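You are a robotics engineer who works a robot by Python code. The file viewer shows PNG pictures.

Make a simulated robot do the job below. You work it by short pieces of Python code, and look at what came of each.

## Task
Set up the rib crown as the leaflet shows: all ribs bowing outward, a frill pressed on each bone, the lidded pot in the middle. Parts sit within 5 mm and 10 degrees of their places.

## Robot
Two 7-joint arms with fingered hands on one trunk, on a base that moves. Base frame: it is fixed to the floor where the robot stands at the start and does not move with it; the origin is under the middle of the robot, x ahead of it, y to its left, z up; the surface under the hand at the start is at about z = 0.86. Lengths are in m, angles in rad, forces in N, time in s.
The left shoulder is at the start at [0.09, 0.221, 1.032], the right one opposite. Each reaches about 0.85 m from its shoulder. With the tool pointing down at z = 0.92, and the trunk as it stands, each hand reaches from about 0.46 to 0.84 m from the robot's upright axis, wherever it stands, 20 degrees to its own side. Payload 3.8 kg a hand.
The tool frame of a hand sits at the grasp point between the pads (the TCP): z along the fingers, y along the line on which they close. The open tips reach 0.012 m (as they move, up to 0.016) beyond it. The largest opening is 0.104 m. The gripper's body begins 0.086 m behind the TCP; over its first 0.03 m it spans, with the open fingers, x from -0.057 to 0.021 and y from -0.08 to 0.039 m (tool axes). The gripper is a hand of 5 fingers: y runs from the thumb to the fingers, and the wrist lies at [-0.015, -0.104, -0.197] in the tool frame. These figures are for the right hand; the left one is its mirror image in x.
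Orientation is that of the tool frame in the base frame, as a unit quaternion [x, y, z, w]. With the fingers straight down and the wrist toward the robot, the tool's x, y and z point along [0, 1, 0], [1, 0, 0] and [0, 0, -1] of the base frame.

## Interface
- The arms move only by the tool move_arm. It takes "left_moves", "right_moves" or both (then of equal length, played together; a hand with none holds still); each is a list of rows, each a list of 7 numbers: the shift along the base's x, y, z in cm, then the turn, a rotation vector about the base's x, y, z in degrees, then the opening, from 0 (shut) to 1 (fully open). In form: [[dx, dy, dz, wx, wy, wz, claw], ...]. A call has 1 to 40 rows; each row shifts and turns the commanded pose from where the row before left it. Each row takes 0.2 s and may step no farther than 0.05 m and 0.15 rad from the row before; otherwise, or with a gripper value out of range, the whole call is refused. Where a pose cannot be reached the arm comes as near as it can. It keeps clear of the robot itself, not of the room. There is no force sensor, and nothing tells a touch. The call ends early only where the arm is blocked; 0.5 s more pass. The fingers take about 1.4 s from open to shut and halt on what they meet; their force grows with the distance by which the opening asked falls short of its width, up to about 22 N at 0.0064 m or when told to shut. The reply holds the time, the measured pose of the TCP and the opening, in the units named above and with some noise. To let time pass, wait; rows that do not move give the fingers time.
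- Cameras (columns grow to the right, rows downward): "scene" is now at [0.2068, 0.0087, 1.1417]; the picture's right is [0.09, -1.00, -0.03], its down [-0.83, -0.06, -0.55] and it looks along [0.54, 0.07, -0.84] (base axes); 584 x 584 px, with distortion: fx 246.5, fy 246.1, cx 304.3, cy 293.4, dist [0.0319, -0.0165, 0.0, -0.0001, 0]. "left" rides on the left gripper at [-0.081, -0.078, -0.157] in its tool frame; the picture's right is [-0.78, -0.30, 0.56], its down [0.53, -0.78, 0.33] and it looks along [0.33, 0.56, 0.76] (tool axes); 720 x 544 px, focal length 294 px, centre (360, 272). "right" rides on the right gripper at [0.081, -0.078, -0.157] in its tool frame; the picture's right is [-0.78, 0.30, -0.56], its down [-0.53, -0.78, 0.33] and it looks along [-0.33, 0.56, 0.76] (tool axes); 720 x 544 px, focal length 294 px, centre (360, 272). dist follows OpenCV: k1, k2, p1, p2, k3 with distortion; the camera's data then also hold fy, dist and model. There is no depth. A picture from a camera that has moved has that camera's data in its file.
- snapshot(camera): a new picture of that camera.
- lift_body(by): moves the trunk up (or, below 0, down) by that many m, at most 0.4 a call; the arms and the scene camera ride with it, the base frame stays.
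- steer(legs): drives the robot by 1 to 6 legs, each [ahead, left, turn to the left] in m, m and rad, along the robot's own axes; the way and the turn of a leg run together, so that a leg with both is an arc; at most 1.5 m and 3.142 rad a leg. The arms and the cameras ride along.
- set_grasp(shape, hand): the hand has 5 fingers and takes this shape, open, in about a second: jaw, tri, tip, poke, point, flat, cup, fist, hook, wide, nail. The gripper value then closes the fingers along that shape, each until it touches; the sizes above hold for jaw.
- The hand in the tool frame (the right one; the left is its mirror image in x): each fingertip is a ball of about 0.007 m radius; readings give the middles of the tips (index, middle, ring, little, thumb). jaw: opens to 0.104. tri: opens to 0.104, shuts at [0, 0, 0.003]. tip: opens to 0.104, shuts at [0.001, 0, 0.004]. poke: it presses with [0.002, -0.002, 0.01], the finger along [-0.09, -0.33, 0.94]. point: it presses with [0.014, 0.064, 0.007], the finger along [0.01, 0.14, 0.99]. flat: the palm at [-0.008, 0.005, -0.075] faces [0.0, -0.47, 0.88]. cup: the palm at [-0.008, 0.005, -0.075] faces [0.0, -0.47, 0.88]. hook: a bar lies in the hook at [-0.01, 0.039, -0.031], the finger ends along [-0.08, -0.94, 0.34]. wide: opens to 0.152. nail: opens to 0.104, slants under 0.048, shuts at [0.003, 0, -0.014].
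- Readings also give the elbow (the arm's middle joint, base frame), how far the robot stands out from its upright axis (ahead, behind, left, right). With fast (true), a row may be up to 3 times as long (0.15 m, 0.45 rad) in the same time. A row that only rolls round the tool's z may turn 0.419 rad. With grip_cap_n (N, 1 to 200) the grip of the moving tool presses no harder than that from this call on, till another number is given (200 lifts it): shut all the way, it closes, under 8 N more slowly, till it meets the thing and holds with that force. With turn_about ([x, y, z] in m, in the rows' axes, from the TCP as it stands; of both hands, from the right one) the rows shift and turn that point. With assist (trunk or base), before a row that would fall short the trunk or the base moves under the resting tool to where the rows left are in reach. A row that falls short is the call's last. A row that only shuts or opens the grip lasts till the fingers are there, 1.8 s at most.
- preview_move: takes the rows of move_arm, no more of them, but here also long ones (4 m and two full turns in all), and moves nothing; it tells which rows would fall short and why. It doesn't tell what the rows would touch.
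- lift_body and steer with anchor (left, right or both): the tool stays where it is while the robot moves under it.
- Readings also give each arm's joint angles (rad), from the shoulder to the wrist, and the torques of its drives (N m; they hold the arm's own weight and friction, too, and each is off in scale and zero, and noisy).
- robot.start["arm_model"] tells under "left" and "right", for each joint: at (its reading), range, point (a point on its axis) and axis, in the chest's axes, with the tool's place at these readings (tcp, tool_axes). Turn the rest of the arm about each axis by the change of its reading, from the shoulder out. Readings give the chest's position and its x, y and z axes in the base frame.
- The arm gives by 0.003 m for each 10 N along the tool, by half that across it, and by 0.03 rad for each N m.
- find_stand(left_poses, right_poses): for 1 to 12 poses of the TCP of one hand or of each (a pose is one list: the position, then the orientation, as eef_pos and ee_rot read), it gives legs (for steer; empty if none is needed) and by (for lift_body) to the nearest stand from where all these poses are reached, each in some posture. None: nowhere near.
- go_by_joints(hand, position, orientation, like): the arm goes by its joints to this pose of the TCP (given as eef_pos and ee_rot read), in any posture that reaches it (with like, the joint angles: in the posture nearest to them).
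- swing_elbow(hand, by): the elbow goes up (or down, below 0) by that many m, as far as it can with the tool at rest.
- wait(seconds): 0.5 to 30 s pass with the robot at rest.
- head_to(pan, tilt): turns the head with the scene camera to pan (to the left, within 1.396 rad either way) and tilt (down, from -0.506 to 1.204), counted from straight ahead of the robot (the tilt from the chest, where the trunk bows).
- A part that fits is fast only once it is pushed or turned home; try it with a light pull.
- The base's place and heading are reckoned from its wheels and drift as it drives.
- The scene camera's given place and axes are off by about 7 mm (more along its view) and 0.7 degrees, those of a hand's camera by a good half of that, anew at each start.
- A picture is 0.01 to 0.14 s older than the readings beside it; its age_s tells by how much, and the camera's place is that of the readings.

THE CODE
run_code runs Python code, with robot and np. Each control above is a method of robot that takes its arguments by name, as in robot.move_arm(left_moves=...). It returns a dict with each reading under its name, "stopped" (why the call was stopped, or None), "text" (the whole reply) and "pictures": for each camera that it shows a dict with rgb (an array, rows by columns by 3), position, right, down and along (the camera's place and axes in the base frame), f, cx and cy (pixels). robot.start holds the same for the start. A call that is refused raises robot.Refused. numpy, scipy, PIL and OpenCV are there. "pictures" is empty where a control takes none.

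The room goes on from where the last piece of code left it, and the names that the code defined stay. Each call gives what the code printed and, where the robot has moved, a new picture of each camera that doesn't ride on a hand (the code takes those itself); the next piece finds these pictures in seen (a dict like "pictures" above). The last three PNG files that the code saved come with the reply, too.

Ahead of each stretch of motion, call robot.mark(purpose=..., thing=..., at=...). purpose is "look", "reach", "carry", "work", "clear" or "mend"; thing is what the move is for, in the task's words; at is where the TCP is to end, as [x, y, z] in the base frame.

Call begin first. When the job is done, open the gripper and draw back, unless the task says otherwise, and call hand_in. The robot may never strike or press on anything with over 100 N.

Request:
begin()

```text
The code runs in /workdir/runs/start0.
t: 0.0
left_eef_pos: [0.4797, 0.2283, 1.118]
left_ee_rot: [0.707, 0.707, 0.0, 0.0]
left_grip_width: 0.1038
left_shape: jaw
left_fingertips: [[-0.0066, 0.0577, 0.0027], [0.0111, 0.0591, 0.0036], [0.0272, 0.0596, 0.0002], [0.0432, 0.0564, -0.019], [0.0004, -0.0595, 0.0014]]
left_joint angles: [1.963, 0.935, -0.757, 1.932, 1.388, -2.011, 0.827]
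left_joint torques: [8.08, 0.26, 4.44, -1.66, -0.74, 0.75, 0.12]
left_elbow: [0.2783, 0.4418, 1.0768]
right_eef_pos: [0.5387, -0.2026, 1.1556]
right_ee_rot: [0.708, 0.706, 0.0, 0.0]
right_grip_width: 0.1036
right_shape: jaw
right_fingertips: [[0.0056, 0.0574, 0.0041], [-0.0116, 0.0589, 0.0041], [-0.0285, 0.059, 0.0003], [-0.0432, 0.0576, -0.0193], [0.0, -0.0591, 0.0019]]
right_joint angles: [2.107, 0.728, -0.887, 1.62, -1.868, 1.979, -2.414]
right_joint torques: [14.17, -1.63, 5.46, -0.6, -0.38, -0.75, -0.02]
right_elbow: [0.3142, -0.3996, 1.1062]
trunk travel left (down, up): [-0.125, 0.331]
robot x, y, heading: [0.0001, 0.0011, -0.001]
stands out: [0.615, 0.316, 0.524, 0.478]
chest position: [0.0519, -0.0001, 1.0426]
chest axes: [[0.9592, 0.0, -0.2826], [0.0, 1.0, 0.0], [0.2826, 0.0, 0.9592]]
head pan, tilt: [0.096, 0.707]
at 0 s; pictures: scene
```

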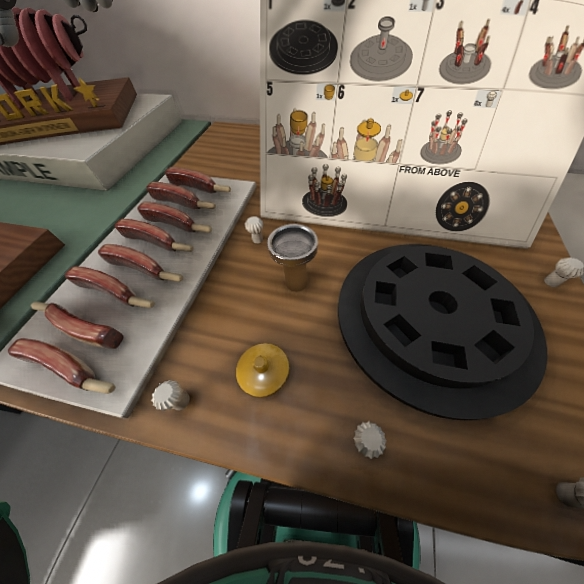

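```python
from PIL import Image
import numpy as np, cv2, json
print(robot.start.keys())
print(robot.start['text'][:200])
P={}
for c in ['scene','left','right']:
    r=robot.snapshot(camera=c)
    p=r['pictures'][c]; P[c]=p
    print(c,{k:v for k,v in p.items() if k!='rgb'})
    im=Image.fromarray(p['rgb']); im=im.resize((im.width*2,im.height*2),Image.LANCZOS); im.save(f'{c}0.png')
print(robot.start['arm_model'])
```

```text
dict_keys(['stopped', 'text', 't', 'left_eef_pos', 'left_ee_rot', 'left_grip_width', 'left_shape', 'left_fingertips', 'left_joint angles', 'left_joint torques', 'left_elbow', 'right_eef_pos', 'right_ee_rot', 'right_grip_width', 'right_shape', 'right_fingertips', 'right_joint angles', 'right_joint torques', 'right_elbow', 'trunk travel left (down, up)', 'robot x, y, heading', 'stands out', 'chest position', 'chest axes', 'head pan, tilt', 'pictures', 'arm_model'])
t: 0.0
left_eef_pos: [0.4797, 0.2283, 1.118]
left_ee_rot: [0.707, 0.707, 0.0, 0.0]
left_grip_width: 0.1038
left_shape: jaw
left_fingertips: [[-0.0066, 0.0577, 0.0027], [0.0111, 0.0591, 0.0036], [0.027
scene {'position': array([0.2068, 0.0087, 1.1417]), 'right': array([ 0.0917, -0.9954, -0.027 ]), 'down': array([-0.8349, -0.0621, -0.5469]), 'along': array([ 0.5427,  0.0727, -0.8368]), 'f': 246.5, 'cx': 304.3, 'cy': 293.4, 'fy': 246.1, 'dist': array([ 0.0319, -0.0165,  0.    , -0.0001,  0.    ]), 'model': 'radial', 'age_s': 0.041}
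left {'position': array([0.4004, 0.1483, 1.2739]), 'right': array([-0.2961, -0.777 , -0.5556]), 'down': array([-0.7772,  0.5341, -0.3326]), 'along': array([ 0.5551,  0.3333, -0.762 ]), 'f': 294.0, 'cx': 360.0, 'cy': 272.0, 'age_s': 0.041}
right {'position': array([ 0.4617, -0.1218,  1.313 ]), 'right': array([ 0.2968, -0.7764,  0.556 ]), 'down': array([-0.7774, -0.5345, -0.3315]), 'along': array([ 0.5545, -0.3339, -0.7622]), 'f': 294.0, 'cx': 360.0, 'cy': 272.0, 'age_s': 0.051}
{'left': {'at': [1.96437, 0.93515, -0.75835, 1.93138, 1.38754, -2.0101, 0.82711], 'range': [[-1.15192, 2.96706], [-0.40143, 2.56563], [-2.56563, 2.56563], [0.03491, 2.51327], [-2.86234, 2.86234], [-2.00713, 2.00713], [-3.00197, 3.00197]], 'point': [[0.0396, 0.1521, 0.0002], [0.0396, 0.2211, 0.0002], [0.0876, 0.2916, 0.0201], [0.2065, 0.444, 0.0928], [0.2267, 0.3921, 0.1866], [0.232, 0.2436, 0.3529], [0.2762, 0.2436, 0.3201]], 'axis': [[0.0, -1.0, 0.0], [-0.3838, 0.0, 0.9234], [-0.5482, -0.8047, -0.2278], [0.8034, -0.431, -0.4108], [-0.024, 0.666, -0.7456], [-0.4385, -0.6772, -0.5908], [-0.8029, -0.0001, 0.5961]], 'slides': [False, False, False, False, False, False, False], 'tcp': [0.3879, 0.2286, 0.1932], 'tool_axes': [[-0.0002, 1.0, -0.0001], [0.9593, 0.0003, 0.2825], [0.2825, -0.0001, -0.9593]]}, 'right': {'at': [2.10696, 0.7285, -0.8868, 1.61984, -1.86715, 1.98008, -2.41327], 'range': [[-1.15192, 2.96706], [-0.40143, 2.56563], [-2.56563, 2.56563], [0.03491, 2.51327], [-2.86234, 2.86234], [-2.00713, 2.00713], [-3.00197, 3.00197]], 'point': [[0.0396, -0.1521, 0.0002], [0.0396, -0.2211, 0.0002], [0.0958, -0.2794, 0.0336], [0.2304, -0.3984, 0.1354], [0.2589, -0.3532, 0.2305], [0.2787, -0.2171, 0.406], [0.3229, -0.2171, 0.3732]], 'axis': [[0.0, -1.0, 0.0], [0.5112, 0.0, -0.8595], [0.6413, -0.6658, 0.3814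], [-0.7578, -0.4715, 0.4512], [0.089, 0.6103, 0.7872], [-0.397, 0.7466, -0.5339], [0.8026, 0.0003, -0.5965]], 'slides': [False, False, False, False, False, False, False], 'tcp': [0.4346, -0.202, 0.2463], 'tool_axes': [[-0.0001, 1.0, 0.0005], [0.9594, -0.0001, 0.2821], [0.2821, 0.0005, -0.9594]]}}
at 0 s; pictures: scene0.png, left0.png, right0.png
```

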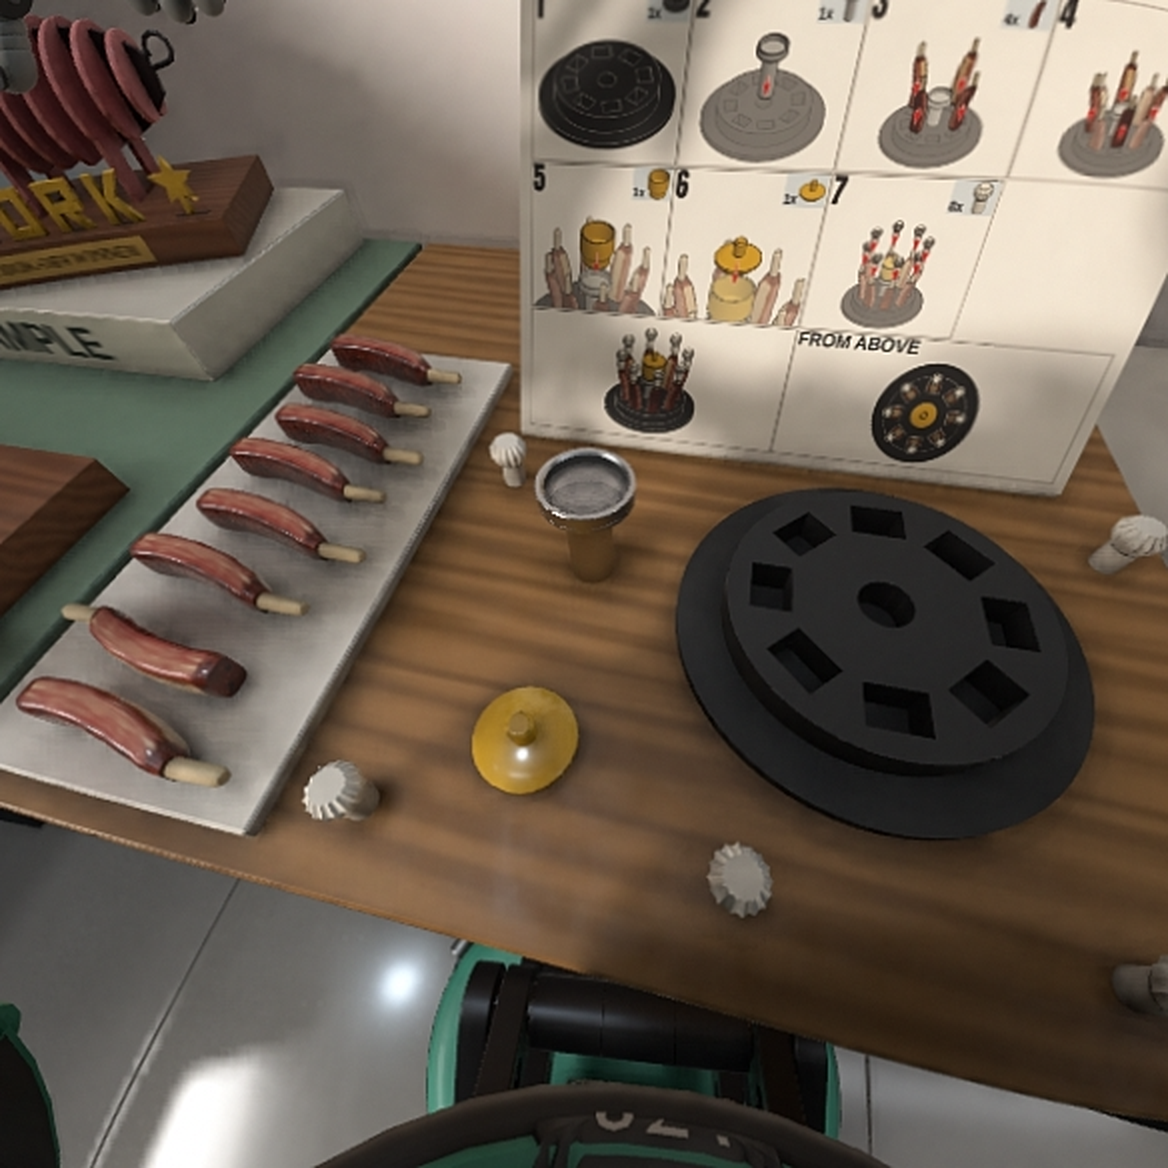

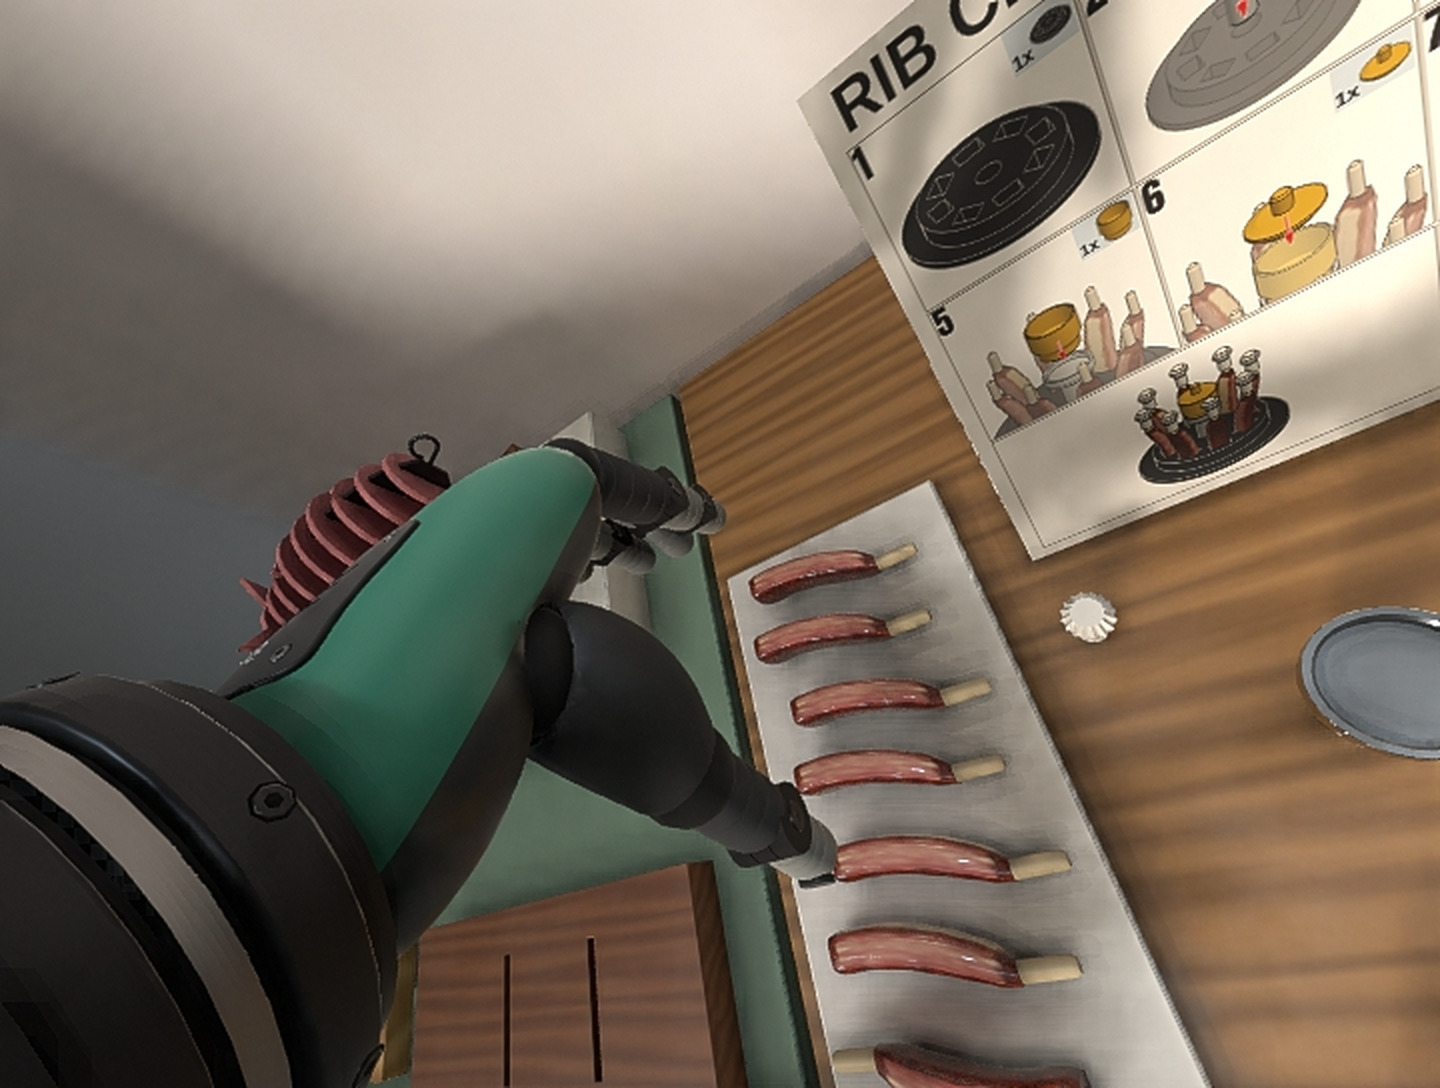

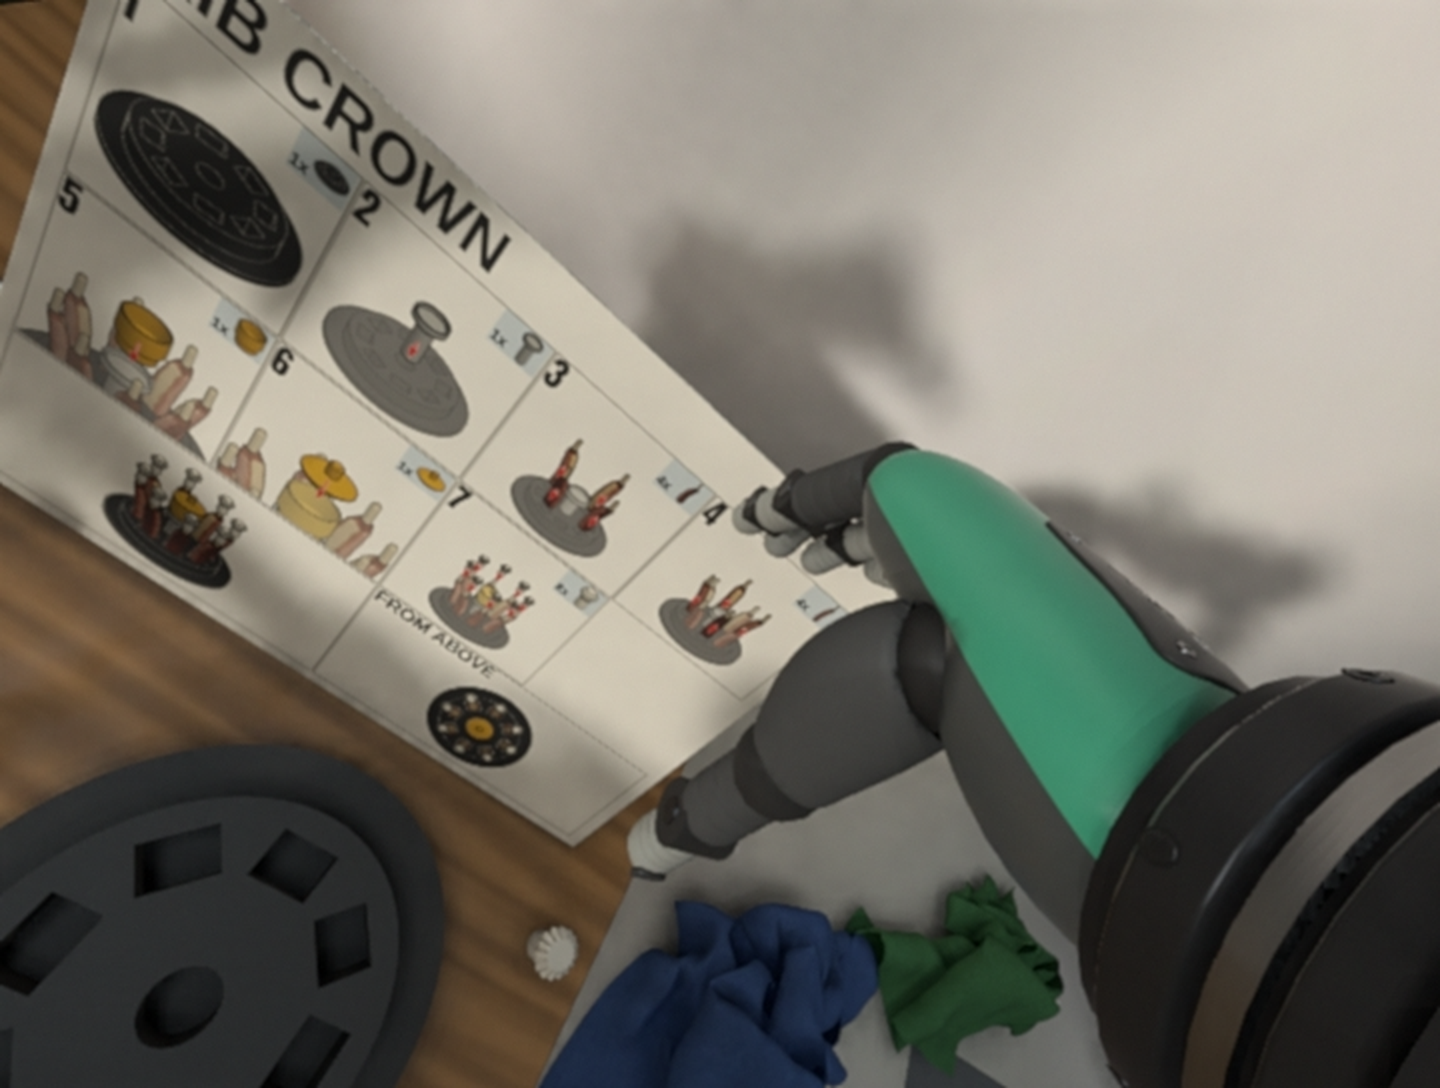

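```python
import pickle
from scipy.spatial.transform import Rotation as Rot
def save(p,name,s=2,box=None):
    im=Image.fromarray(p['rgb'] if isinstance(p,dict) else p)
    if box: im=im.crop(box)
    im=im.resize((int(im.width*s),int(im.height*s)),Image.LANCZOS); im.save(name)
def Kof(p): return np.array([[p['f'],0,p['cx']],[0,p.get('fy',p['f']),p['cy']],[0,0,1.]])
def Rof(p):
    R=np.array([p['right'],p['down'],p['along']]).T
    u,s,vt=np.linalg.svd(R); return u@vt
def ray(p,u,v):
    d=p.get('dist',np.zeros(5))
    n=cv2.undistortPointsIter(np.array([[[u,v]]],float),Kof(p),np.array(d,float),None,None,(3,50,1e-9))[0,0]
    r=Rof(p)@np.array([n[0],n[1],1]); return r/np.linalg.norm(r)
def onz(p,u,v,z):
    r=ray(p,u,v); return p['position']+r*(z-p['position'][2])/r[2]
def proj(p,X):
    X=np.atleast_2d(np.array(X,float))
    c=(X-p['position'])@Rof(p)
    uv,_=cv2.projectPoints(c.reshape(-1,1,3),np.zeros(3),np.zeros(3),Kof(p),np.array(p.get('dist',np.zeros(5)),float))
    return uv.reshape(-1,2)
def tri(obs):
    A=np.zeros((3,3));b=np.zeros(3)
    for p,u,v in obs:
        r=ray(p,u,v);M=np.eye(3)-np.outer(r,r);A+=M;b+=M@p['position']
    X=np.linalg.solve(A,b)
    return X,[np.round(proj(p,X)[0]-[u,v],1) for p,u,v in obs]
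S={'s0':P['scene'],'l0':P['left'],'r0':P['right']}
robot.mark(purpose='look',thing='pot and frills',at=[0.5387,-0.2026,1.1556])
r=robot.head_to(pan=-0.55,tilt=0.65)
print(r['text'])
S['s1']=r['pictures']['scene'] if r['pictures'] else robot.snapshot(camera='scene')['pictures']['scene']
save(S['s1'],'s1.png')
```

```text
t: 1.4
left_eef_pos: [0.4796, 0.2283, 1.118]
left_ee_rot: [0.707, 0.707, 0.0, 0.0]
left_grip_width: 0.1038
left_shape: jaw
left_fingertips: [[-0.0066, 0.0577, 0.0027], [0.0111, 0.0591, 0.0036], [0.0272, 0.0596, 0.0002], [0.0432, 0.0564, -0.019], [0.0004, -0.0595, 0.0014]]
left_joint angles: [1.963, 0.935, -0.757, 1.932, 1.388, -2.011, 0.827]
left_joint torques: [8.18, -0.01, 4.7, -1.14, -0.76, 0.72, 0.14]
left_elbow: [0.2783, 0.4418, 1.0768]
right_eef_pos: [0.5387, -0.2026, 1.1556]
right_ee_rot: [0.708, 0.706, 0.0, 0.0]
right_grip_width: 0.1036
right_shape: jaw
right_fingertips: [[0.0056, 0.0574, 0.0041], [-0.0116, 0.0589, 0.0041], [-0.0285, 0.059, 0.0003], [-0.0432, 0.0576, -0.0193], [0.0, -0.0591, 0.0019]]
right_joint angles: [2.107, 0.728, -0.887, 1.62, -1.868, 1.979, -2.414]
right_joint torques: [14.04, -1.4, 5.56, -0.65, -0.36, -0.71, 0.0]
right_elbow: [0.3142, -0.3996, 1.1062]
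trunk travel left (down, up): [-0.125, 0.331]
robot x, y, heading: [0.0001, 0.0011, -0.001]
stands out: [0.615, 0.316, 0.523, 0.478]
chest position: [0.0519, -0.0001, 1.0426]
chest axes: [[0.9593, 0.0, -0.2825], [0.0, 1.0, 0.0], [0.2825, 0.0, 0.9593]]
head pan, tilt: [-0.55, 0.648]
at 1 s; pictures: scene, s1.png
```

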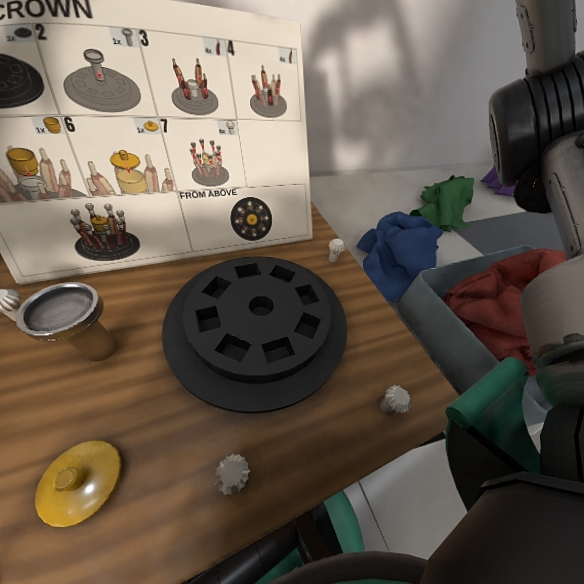

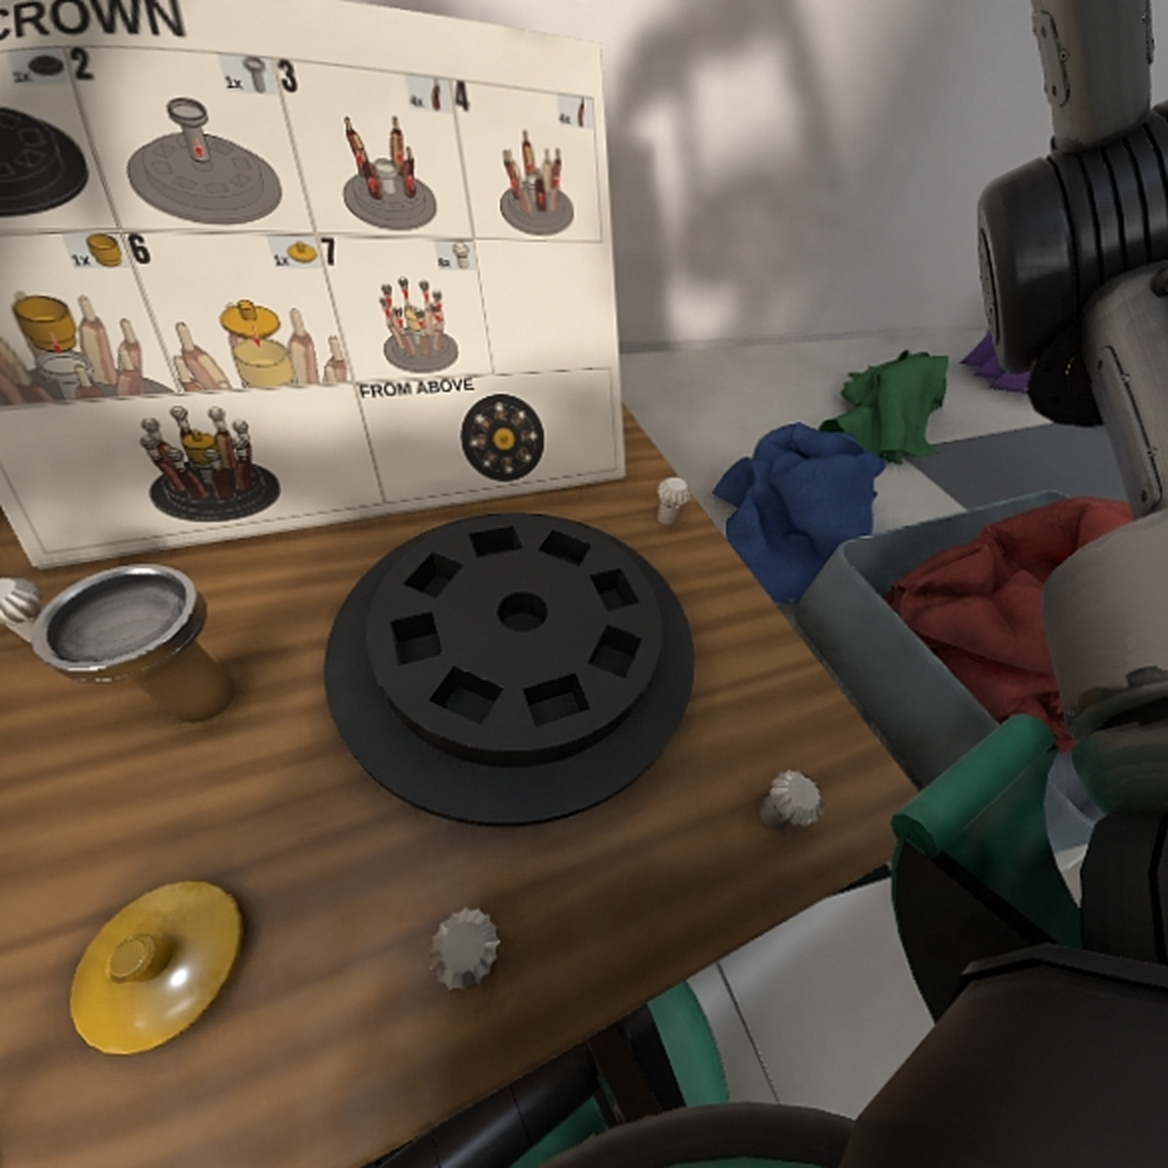

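```python
r=robot.head_to(pan=0.8,tilt=0.55)
S['s2']=r['pictures']['scene']
save(S['s2'],'s2.png')
print({k:v for k,v in S['s2'].items() if k!='rgb'})
print({k:v for k,v in S['s1'].items() if k!='rgb'})
```

```text
Traceback (most recent call last):
  File "code3", line 3, in <module>
    S['s2']=r['pictures']['scene']
            ~~~~~~~~~~~~~^^^^^^^^^
KeyError: 'scene'
at 3 s; pictures: scene
```

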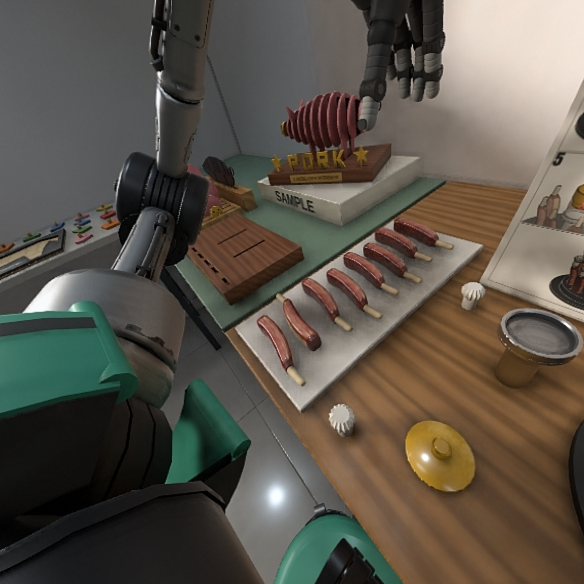

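```python
def snap(c): return robot.snapshot(camera=c)['pictures'][c]
S['s2']=snap('scene')
save(S['s2'],'s2.png')
for k in ['s0','s1','s2']: print(k,{a:v for a,v in S[k].items() if a in('position','along')})
s0,s1,s2,l0,r0=[S[k] for k in ['s0','s1','s2','l0','r0']]
# triangulate: leaflet bottom-left corner, bottom right corner, tray far corner
print('leaf BL',tri([(s0,521/2,433/2),(s1,33/2,568/2),(l0,1033/2,560/2)]))
print('leaf BR',tri([(s0,1060/2,493/2),(s1,625/2,477/2),(r0,575/2,845/2)]))
print('tray corner',tri([(s0,512/2,365/2),(l0,932/2,481/2)]))
print('frillA top',tri([(s0,507/2,445/2),(l0,1088/2,612/2)]))
print('frill far right top',tri([(s1,675/2,487/2),(r0,555/2,950/2)]))
print('hole',tri([(s0,886/2,605/2),(s1,522/2,611/2),(r0,179/2,1006/2)]))
for n,(p,u,v) in dict(farL=(s0,422/2,244/2),farL2=(l0,680/2,392/2),nearL=(s2,226,331),nearR=(s1,890/2,865/2),right1=(s1,628/2,410/2),right2=(s1,915/2,790/2)).items():
    print(n,onz(p,u,v,0.86))
```

```text
s0 {'position': array([0.2068, 0.0087, 1.1417]), 'along': array([ 0.5427,  0.0727, -0.8368])}
s1 {'position': array([ 0.1979, -0.0487,  1.1499]), 'along': array([ 0.4814, -0.4164, -0.7713])}
s2 {'position': array([0.189 , 0.0694, 1.1625]), 'along': array([ 0.4235,  0.6115, -0.6683])}
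leaf BL (array([0.545069  , 0.12477876, 0.85784877]), [array([-0.5, -0.4]), array([ 2.9, -1.6]), array([-0.6,  2.1])])
leaf BR (array([ 0.49863038, -0.29779264,  0.85304414]), [array([-0.7,  2.7]), array([ 1.1, -2.4]), array([-1.5, -1.5])])
tray corner (array([0.63558938, 0.14770222, 0.86250052]), [array([ 0.6, -0.4]), array([-0.4,  0.8])])
frillA top (array([0.49376271, 0.11854665, 0.88886677]), [array([ 0.6, -0.3]), array([-0.4,  0.7])])
frill far right top (array([ 0.43726491, -0.30367999,  0.88200123]), [array([ 0.2, -0. ]), array([-0.2, -0.3])])
hole (array([ 0.37007466, -0.13162197,  0.88600261]), [array([-1.4,  1.3]), array([ 1.4, -1.8]), array([-1.3, -0.4])])
farL [0.88300484 0.31304137 0.86      ]
farL2 [0.90376493 0.30919804 0.86      ]
nearL [0.23827396 0.39826358 0.86      ]
nearR [ 0.14123941 -0.25089752  0.86      ]
right1 [ 0.5811105  -0.34857631  0.86      ]
right2 [ 0.16075588 -0.30075002  0.86      ]
at 3 s; pictures: s2.png
```

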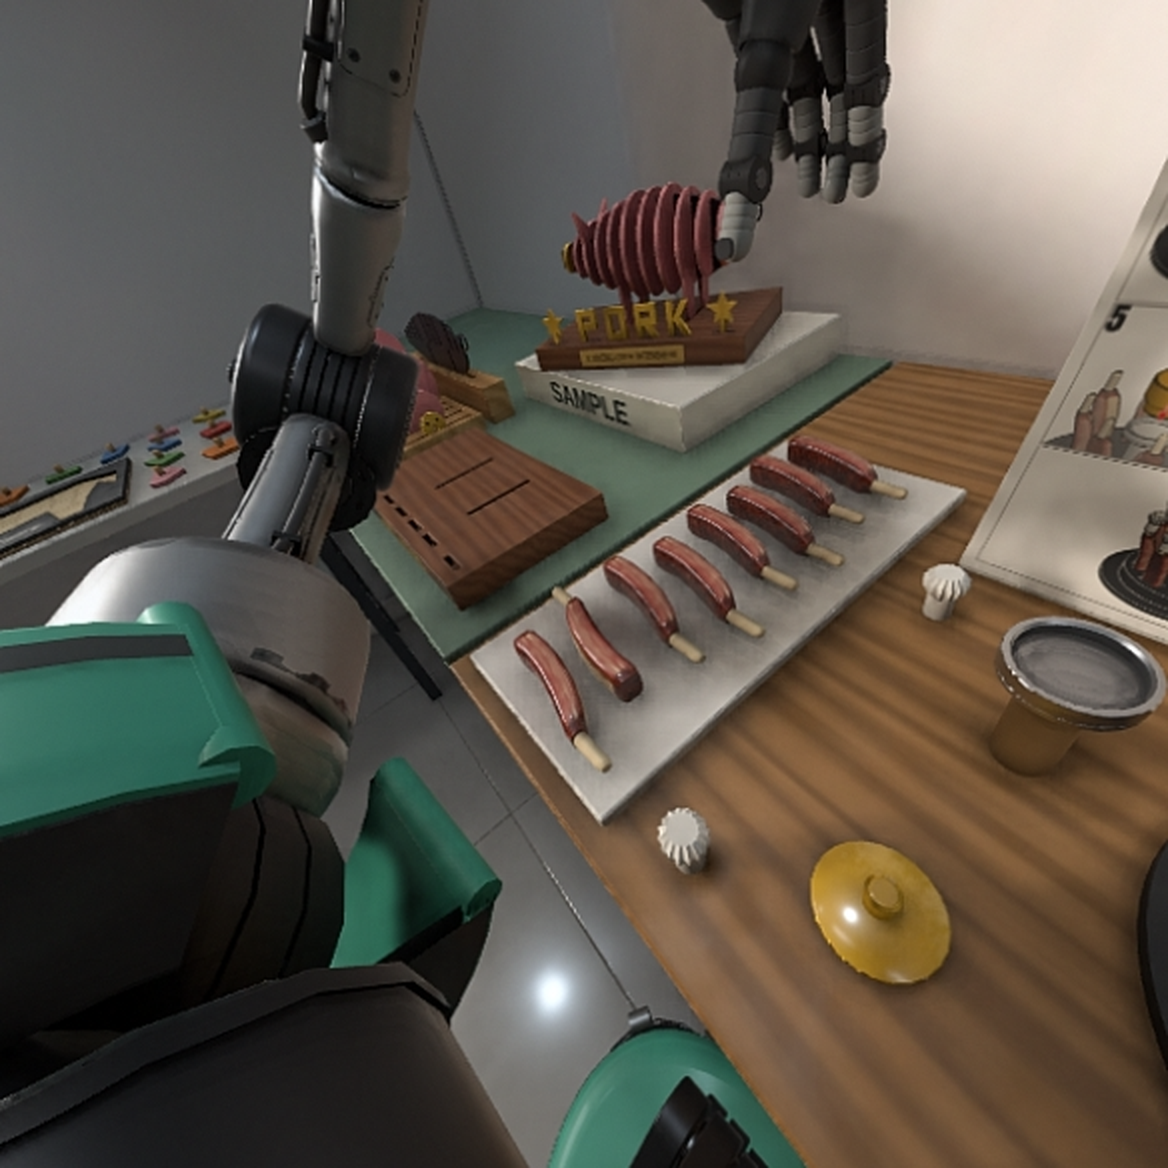

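```python
BL=np.array([0.545,0.125,0.858]);BR=np.array([0.4986,-0.298,0.856])
# left edge of leaflet in l0 and s0,s2: planes
def plane_line(p,a,b):
    n=np.cross(ray(p,*a),ray(p,*b)); return n/np.linalg.norm(n)
n1=plane_line(l0,(1033/2,560/2),(797/2,101/2)); n2=plane_line(s0,(521/2,433/2),(520/2,0)); n3=plane_line(s2,(962/2,565/2),(1168/2,150/2))
for n in (n2,n3):
    d=np.cross(n1,n); d/=np.linalg.norm(d); d*=np.sign(d[2]); print(d)
n4=plane_line(s1,(625/2,477/2),(601/2,43/2)); n5=plane_line(s0,(1060/2,493/2),(1168/2,270/2))
e=(BR-BL)/np.linalg.norm(BR-BL)
d=np.cross(e,n1); d/=np.linalg.norm(d); d*=np.sign(d[2]); print('up dir',d)
nl=np.cross(e,d)
def onplane(p,u,v,P0,n):
    r=ray(p,u,v); return p['position']+r*((P0-p['position'])@n)/(r@n)
TL=onplane(l0,797/2,101/2,BL,nl); TR=onplane(s1,601/2,43/2,BL,nl); print(TL,TR)
def rectify(p,O,ex,ey,W,H,ppm):
    xs,ys=np.meshgrid(np.arange(int(W*ppm))/ppm,np.arange(int(H*ppm))/ppm)
    X=O+xs[...,None]*ex+ys[...,None]*ey
    uv=proj(p,X.reshape(-1,3)).reshape(*xs.shape,2).astype(np.float32)
    return cv2.remap(p['rgb'],uv[...,0],uv[...,1],cv2.INTER_CUBIC)
H=np.linalg.norm(TL-BL)
for k in ['s0','s1','l0']:
    Image.fromarray(rectify(S[k],BL+d*H,e,-d,0.43,H,3000)).save(f'leaf_{k}.png')
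```

```text
[ 0.47747446 -0.06438952  0.87628313]
[ 0.37953354 -0.04924591  0.9238664 ]
up dir [ 0.30858531 -0.03834328  0.95042354]
[0.6387889  0.1113504  1.14751988] [ 0.58750957 -0.27749602  1.1194669 ]
at 3 s; pictures: leaf_s0.png, leaf_s1.png, leaf_l0.png
```

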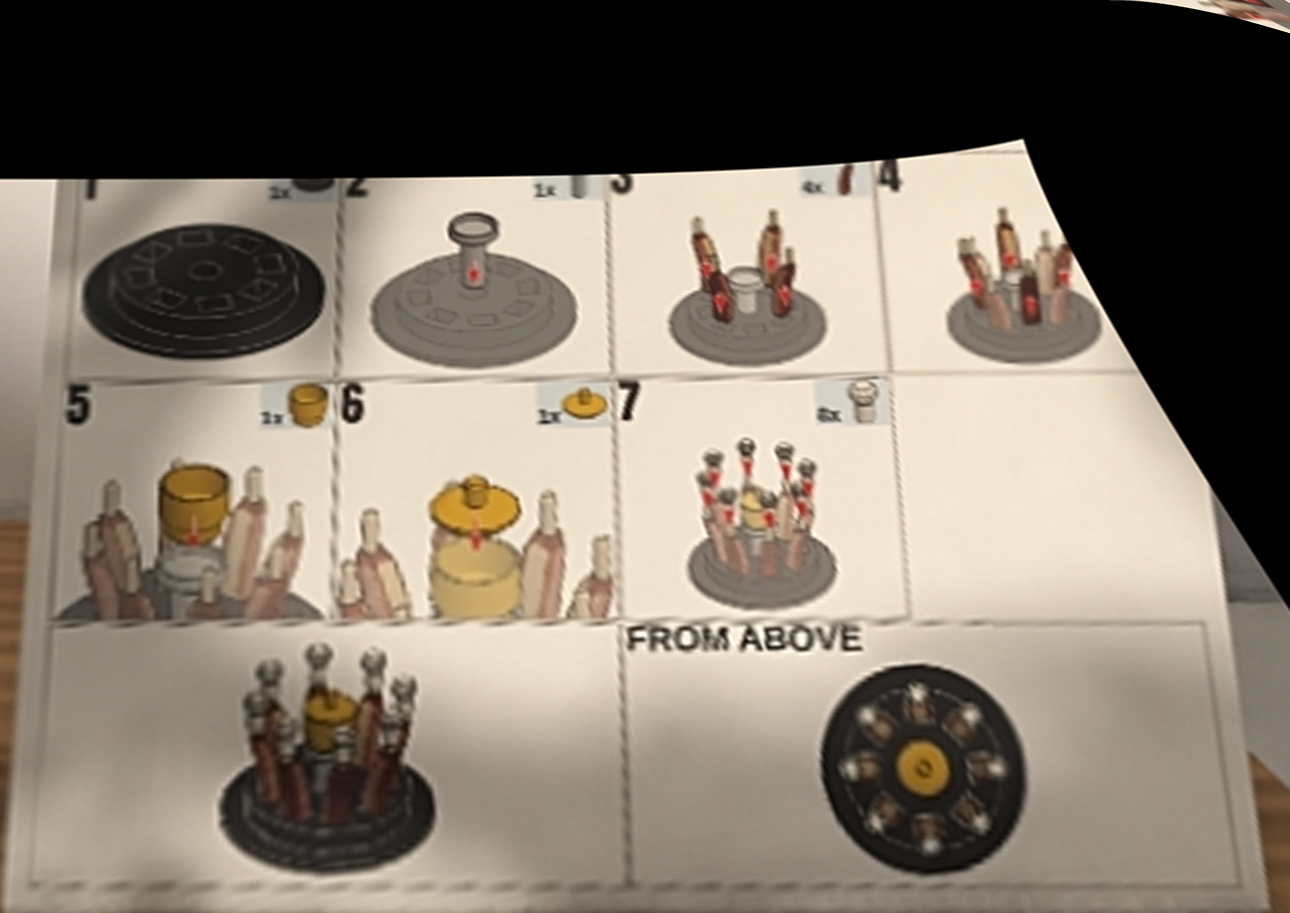

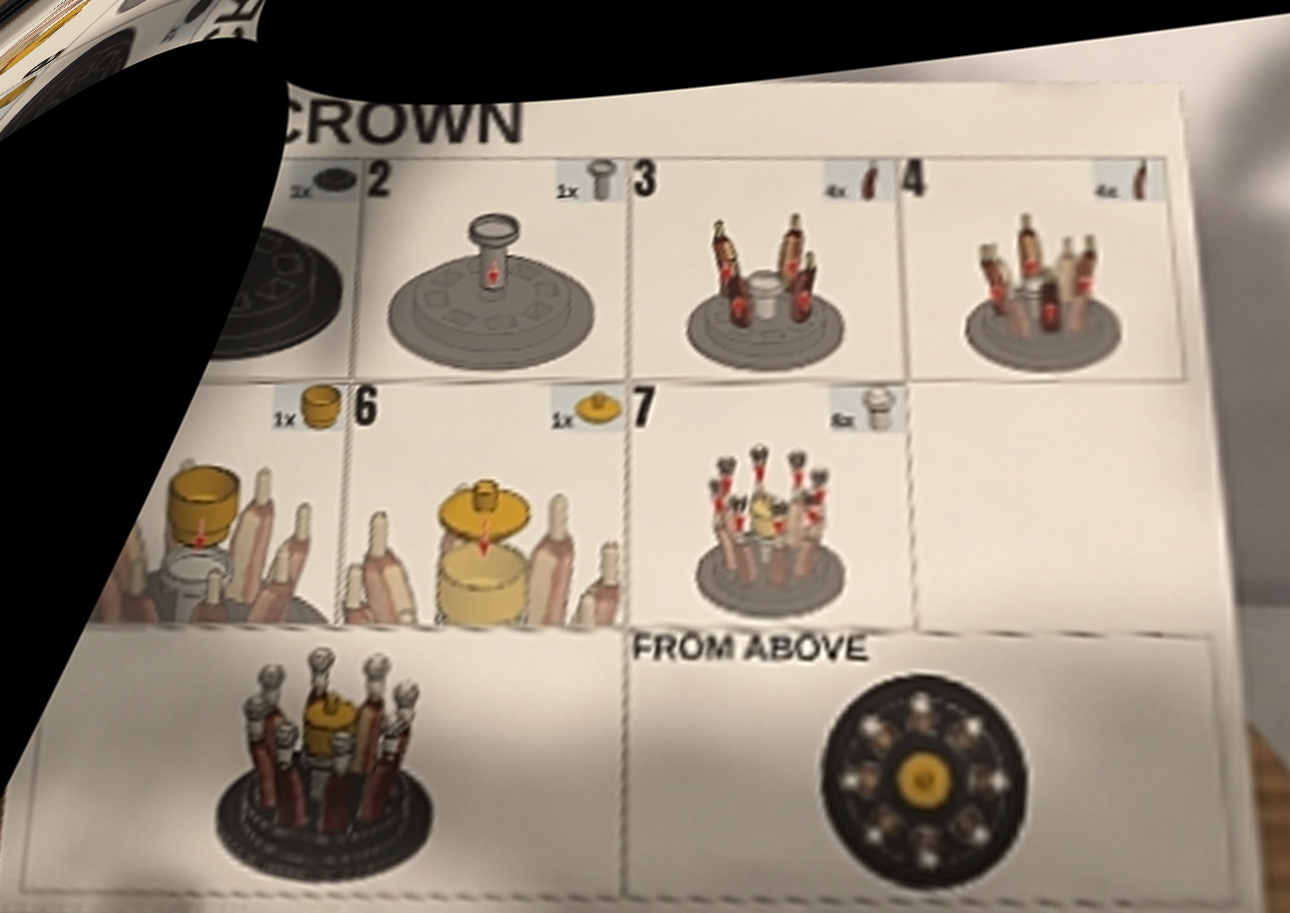

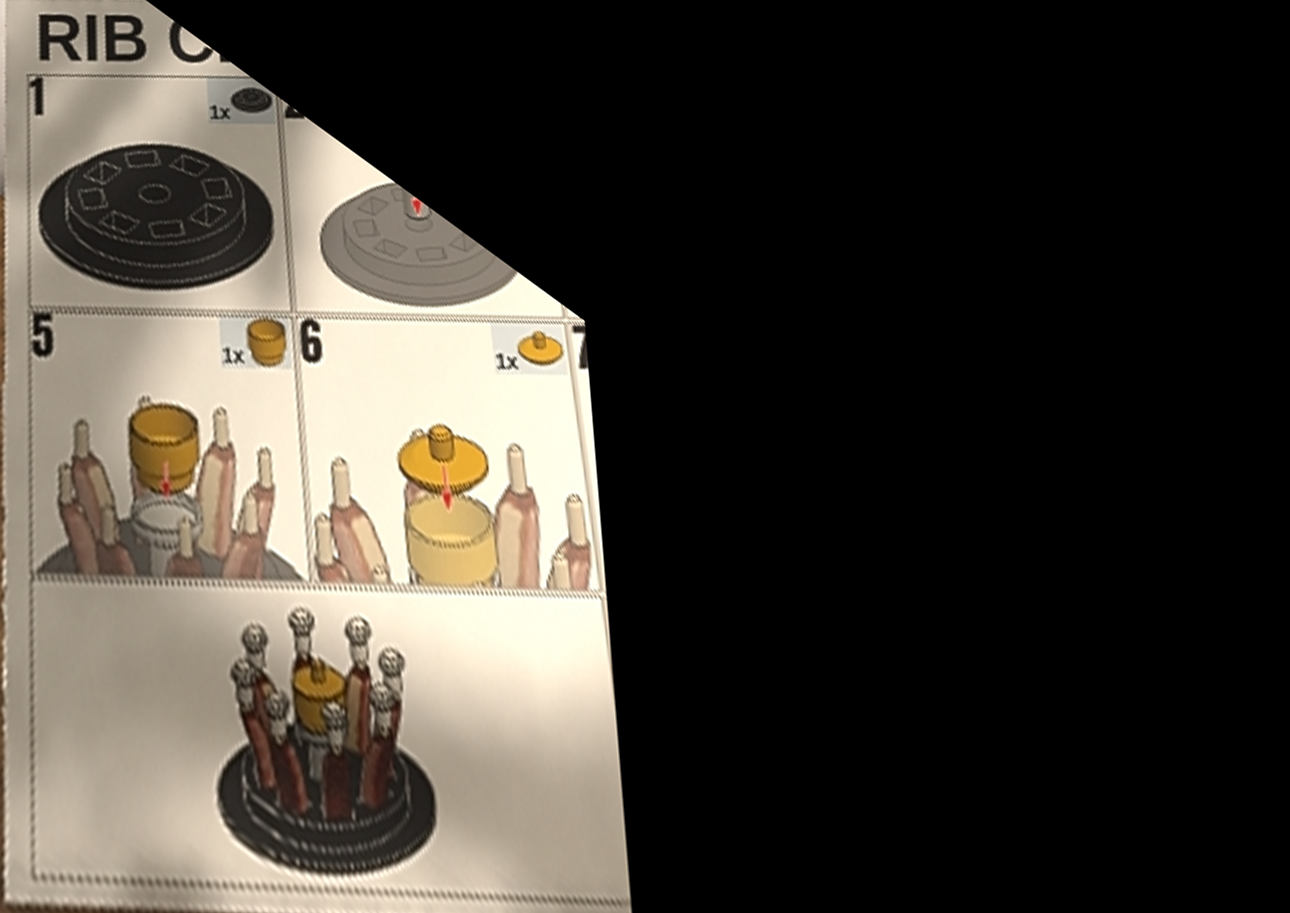

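```python
AM=robot.start['arm_model']
st=robot.start
def upd(r):
    global st
    if 'left_eef_pos' in r: st=r
    return r
r=robot.snapshot(camera='left'); print(r.keys()); upd(r)
def pose(h): return np.array(st[h+'_eef_pos'],float),Rot.from_quat(st[h+'_ee_rot'])
R0=Rot.from_matrix(np.array([[0,1,0],[1,0,0],[0,0,-1.]]).T)
def yawR(deg): return Rot.from_euler('z',deg,degrees=True)*R0
def fk_chest(h,q):
    m=AM[h]; R=np.eye(3); t=np.zeros(3); pts=[];axs=[]
    for i in range(7):
        a=np.array(m['axis'][i]);a=a/np.linalg.norm(a);p=np.array(m['point'][i])
        pts.append(R@p+t);axs.append(R@a)
        Ri=Rot.from_rotvec(a*(q[i]-m['at'][i])).as_matrix()
        t=t+R@(p-Ri@p);R=R@Ri
    return R@np.array(m['tcp'])+t, R@np.array(m['tool_axes']).T, np.array(pts),np.array(axs)
def chest(): return np.array(st['chest position']),np.array(st['chest axes']).T
def fk(h,q,ch=None):
    c,C=ch or chest(); p,R,pts,axs=fk_chest(h,q); return c+C@p,C@R,c+pts@C.T,axs@C.T
for h in ['left','right']:
    p,R,pts,axs=fk(h,st[h+'_joint angles']); print(p,st[h+'_eef_pos']); print(pts.round(3))
pv=robot.preview_move(left_moves=[[22,0,9,0,0,-60,1]]); print(pv['text'])
```

```text
dict_keys(['stopped', 'text', 'taken', 'pictures'])
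[0.47832242 0.22847509 1.11804473] [0.4797, 0.2283, 1.118]
[[0.09  0.152 1.032]
 [0.09  0.221 1.032]
 [0.142 0.291 1.037]
 [0.276 0.444 1.073]
 [0.322 0.392 1.157]
 [0.374 0.244 1.315]
 [0.407 0.244 1.271]]
[ 0.53860705 -0.20182137  1.15612097] [0.5387, -0.2026, 1.1556]
[[ 0.09  -0.152  1.032]
 [ 0.09  -0.221  1.032]
 [ 0.153 -0.279  1.048]
 [ 0.311 -0.398  1.107]
 [ 0.365 -0.353  1.191]
 [ 0.434 -0.217  1.353]
 [ 0.467 -0.217  1.309]]
left hand would fall short: row 1 (row 1: the arm is stretched; short by 0.05 m and 0.227 rad; no clear posture reaches the last pose from here; it does with the base 0.1 m ahead and 0.0 to the left and the trunk moved by 0.15; with assist the robot looks for a place from which the rows are in reach)
left fingertips at the last pose, as now bent (base frame): [[0.723, 0.175, 1.206], [0.738, 0.183, 1.205], [0.753, 0.191, 1.209], [0.765, 0.201, 1.228], [0.669, 0.28, 1.207]]
at 3 s; pictures: scene
```

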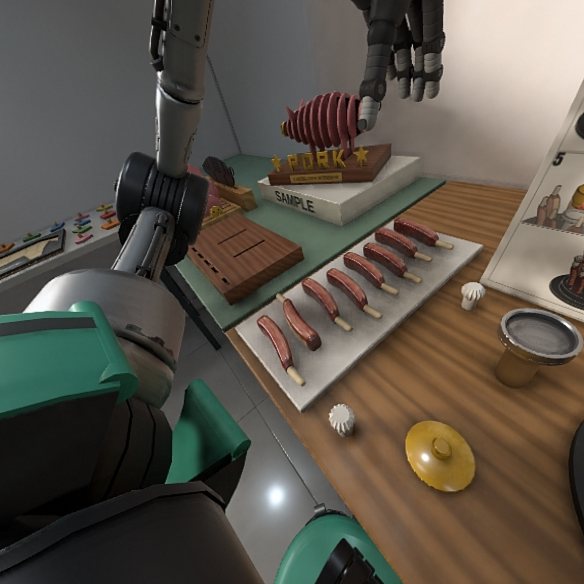

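```python
from scipy.optimize import least_squares
import time
_AM={h:(np.array(AM[h]['axis'])/np.linalg.norm(AM[h]['axis'],axis=1)[:,None],np.array(AM[h]['point']),np.array(AM[h]['at']),np.array(AM[h]['range']),np.array(AM[h]['tcp']),Rot.from_matrix(np.array(AM[h]['tool_axes']).T).as_matrix()) for h in AM}
def _skew(a): return np.array([[0,-a[2],a[1]],[a[2],0,-a[0]],[-a[1],a[0],0]])
_K={h:[(_skew(a),_skew(a)@_skew(a)) for a in _AM[h][0]] for h in AM}
def fk_chest(h,q):
    A,Pn,at,rg,tcp,T=_AM[h]; R=np.eye(3); t=np.zeros(3); pts=np.zeros((7,3));axs=np.zeros((7,3))
    for i in range(7):
        p=Pn[i]; pts[i]=R@p+t;axs[i]=R@A[i]
        d=q[i]-at[i];Ri=np.eye(3)+np.sin(d)*_K[h][i][0]+(1-np.cos(d))*_K[h][i][1]
        t=t+R@(p-Ri@p);R=R@Ri
    return R@tcp+t,R@T,pts,axs
def ik(h,p,R,q0,ch=None,iters=60,center=0.0):
    c,C=ch or chest(); pt=C.T@(np.array(p)-c); Rt=C.T@(R.as_matrix() if isinstance(R,Rot) else R)
    rg=_AM[h][3]; q=np.clip(np.array(q0,float),rg[:,0],rg[:,1]); mid=rg.mean(1); half=(rg[:,1]-rg[:,0])/2
    for it in range(iters):
        x,Rx,pts,axs=fk_chest(h,q)
        e=np.r_[pt-x,0.25*cv2.Rodrigues(Rt@Rx.T)[0].ravel()]
        en=np.linalg.norm(e)
        if en<2e-4 and (center==0 or it>iters//2): break
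        J=np.vstack([np.cross(axs,x-pts).T,0.25*axs.T])
        free=np.ones(7,bool)
        for _ in range(3):
            Jf=J*free; Ji=Jf.T@np.linalg.inv(Jf@Jf.T+(1e-5+0.02*en**2)*np.eye(6))
            dq=Ji@e
            if center and it<iters//2:
                g=-center*((q-mid)/half)**7; dq=dq+(np.eye(7)-Ji@Jf)@(g*free)
            bad=((q<=rg[:,0]+1e-9)&(dq<0))|((q>=rg[:,1]-1e-9)&(dq>0))
            if not (bad&free).any(): break
            free&=~bad
        m=np.abs(dq).max()
        if m>0.4:dq*=0.4/m
        q=np.clip(q+dq,rg[:,0],rg[:,1])
    x,Rx,pts,axs=fk_chest(h,q)
    return q,np.linalg.norm(np.r_[pt-x,0.25*cv2.Rodrigues(Rt@Rx.T)[0].ravel()])
def margin(h,q):
    rg=_AM[h][3]; return np.minimum(q-rg[:,0],rg[:,1]-q).min()
CAMT={'left':(np.array([-0.081,-0.078,-0.157]),None),'right':(np.array([0.081,-0.078,-0.157]),None)}
for h,k in (('left','l0'),('right','r0')):
    p,R=np.array(robot.start[h+'_eef_pos']),Rot.from_quat(robot.start[h+'_ee_rot']).as_matrix()
    CAMT[h]=(R.T@(S[k]['position']-p),R.T@Rof(S[k])); print(CAMT[h])
def camat(h,p,R):
    R=R.as_matrix() if isinstance(R,Rot) else R
    M=R@CAMT[h][1]
    return dict(position=p+R@CAMT[h][0],right=M[:,0],down=M[:,1],along=M[:,2],f=294.,cx=360.,cy=272.)
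c,C=chest()
t0=time.time()
for dz in [0,0.15,0.25]:
  for x in [0.62,0.68,0.74]:
    out=[]
    for yaw in [-30,-50,-70,-90]:
        q,e=ik('left',[x,0.2,1.2+dz*0.3],yawR(yaw),st['left_joint angles'],ch=(c+[0,0,dz],C))
        out.append(round(e,3))
    print(dz,x,out)
print(time.time()-t0)
for poses in ([[0.37,-0.13,0.92,0.707,0.707,0,0]],[[0.3,0.25,0.88,0.707,0.707,0,0],[0.6,0.25,0.88,0.707,0.707,0,0]]):
    print(robot.find_stand(left_poses=poses)['text'])
```

```text
(array([-0.08  , -0.0793, -0.1559]), array([[-0.77694772,  0.53408559,  0.33332391],
       [-0.29612246, -0.77724914,  0.55515337],
       [ 0.55557513,  0.33262044,  0.76203669]]))
(array([ 0.08058186, -0.07722826, -0.1574    ]), array([[-0.77555916, -0.53672667, -0.33231382],
       [ 0.29895919, -0.77592131,  0.55549034],
       [-0.55599585,  0.33146735,  0.76223225]]))
0 0.62 [np.float64(0.0), np.float64(0.0), np.float64(0.009), np.float64(0.037)]
0 0.68 [np.float64(0.004), np.float64(0.035), np.float64(0.061), np.float64(0.08)]
0 0.74 [np.float64(0.058), np.float64(0.078), np.float64(0.098), np.float64(0.124)]
0.15 0.62 [np.float64(0.0), np.float64(0.0), np.float64(0.0), np.float64(0.0)]
0.15 0.68 [np.float64(0.0), np.float64(0.0), np.float64(0.009), np.float64(0.041)]
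0.15 0.74 [np.float64(0.004), np.float64(0.039), np.float64(0.062), np.float64(0.089)]
0.25 0.62 [np.float64(0.0), np.float64(0.0), np.float64(0.0), np.float64(0.0)]
0.25 0.68 [np.float64(0.0), np.float64(0.0), np.float64(0.0), np.float64(0.022)]
0.25 0.74 [np.float64(0.0), np.float64(0.01), np.float64(0.041), np.float64(0.066)]
0.40743589401245117
legs: []
by: 0.0
legs: [[-0.075, -0.075, 0.0], [0.0, 0.0, -0.262]]
by: -0.1
at 3 s; pictures: scene
```

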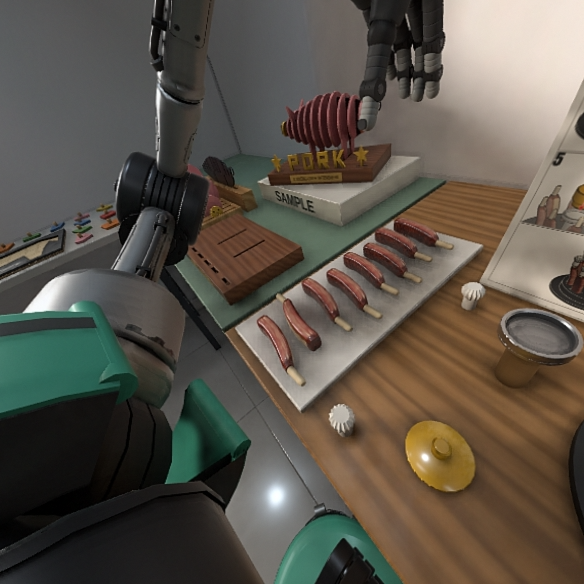

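```python
def snapn(c,n=6):
    ps=[snap(c) for _ in range(n)]
    p=dict(ps[0]); p['rgb']=np.clip(np.mean([q['rgb'].astype(float) for q in ps],0)+0.5,0,255).astype(np.uint8)
    for k in ['position','right','down','along']: p[k]=np.mean([q[k] for q in ps],0)
    return p
S['l0']=l0=snapn('left');S['r0']=r0=snapn('right');S['s2']=s2=snapn('scene')
def zoom(p,box,s,name,gamma=1.0,pts=None,lines=None,grid=True):
    x0,y0,x1,y1=[int(round(v)) for v in box]
    rgb=p['rgb'] if isinstance(p,dict) else p
    M=np.array([[s,0,-(x0-0.5)*s-0.5],[0,s,-(y0-0.5)*s-0.5]],float)
    im=cv2.warpAffine(rgb,M,(int((x1-x0)*s),int((y1-y0)*s)),flags=cv2.INTER_CUBIC)
    im=(255*(im/255.)**gamma).astype(np.uint8).copy()
    f=lambda u,v:(int(round(((u-x0+0.5)*s-0.5)*16)),int(round(((v-y0+0.5)*s-0.5)*16)))
    if grid:
        stp=10 if s>=5 else 20 if s>=3 else 50
        for u in range((x0//stp+1)*stp,x1,stp):
            a=f(u,y0)[0]//16; cv2.line(im,(a,0),(a,8),(0,255,255),1); cv2.putText(im,str(u),(a-12,20),0,0.4,(0,255,255),1)
        for v in range((y0//stp+1)*stp,y1,stp):
            a=f(x0,v)[1]//16; cv2.line(im,(0,a),(8,a),(0,255,255),1); cv2.putText(im,str(v),(10,a+4),0,0.4,(0,255,255),1)
    if pts is not None:
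        for u,v in pts: cv2.circle(im,f(u,v),32,(0,255,0),-1,cv2.LINE_AA,4)
    if lines is not None:
        for L in lines:
            col=(0,255,0)
            if isinstance(L,tuple): L,col=L
            L=np.clip(np.asarray(L),-3000,3000)
            cv2.polylines(im,[np.array([f(u,v) for u,v in L],np.int32)],False,col,1,cv2.LINE_AA,4)
    if name: Image.fromarray(im).save(name)
    return im
zoom(l0,(390,360,570,544),7,'a.png',0.8)
zoom(s2,(240,240,400,400),8,'b.png',0.8)
zoom(l0,(460,130,720,260),5,'c.png',1)
```

```text
at 3 s; pictures: a.png, b.png, c.png
```

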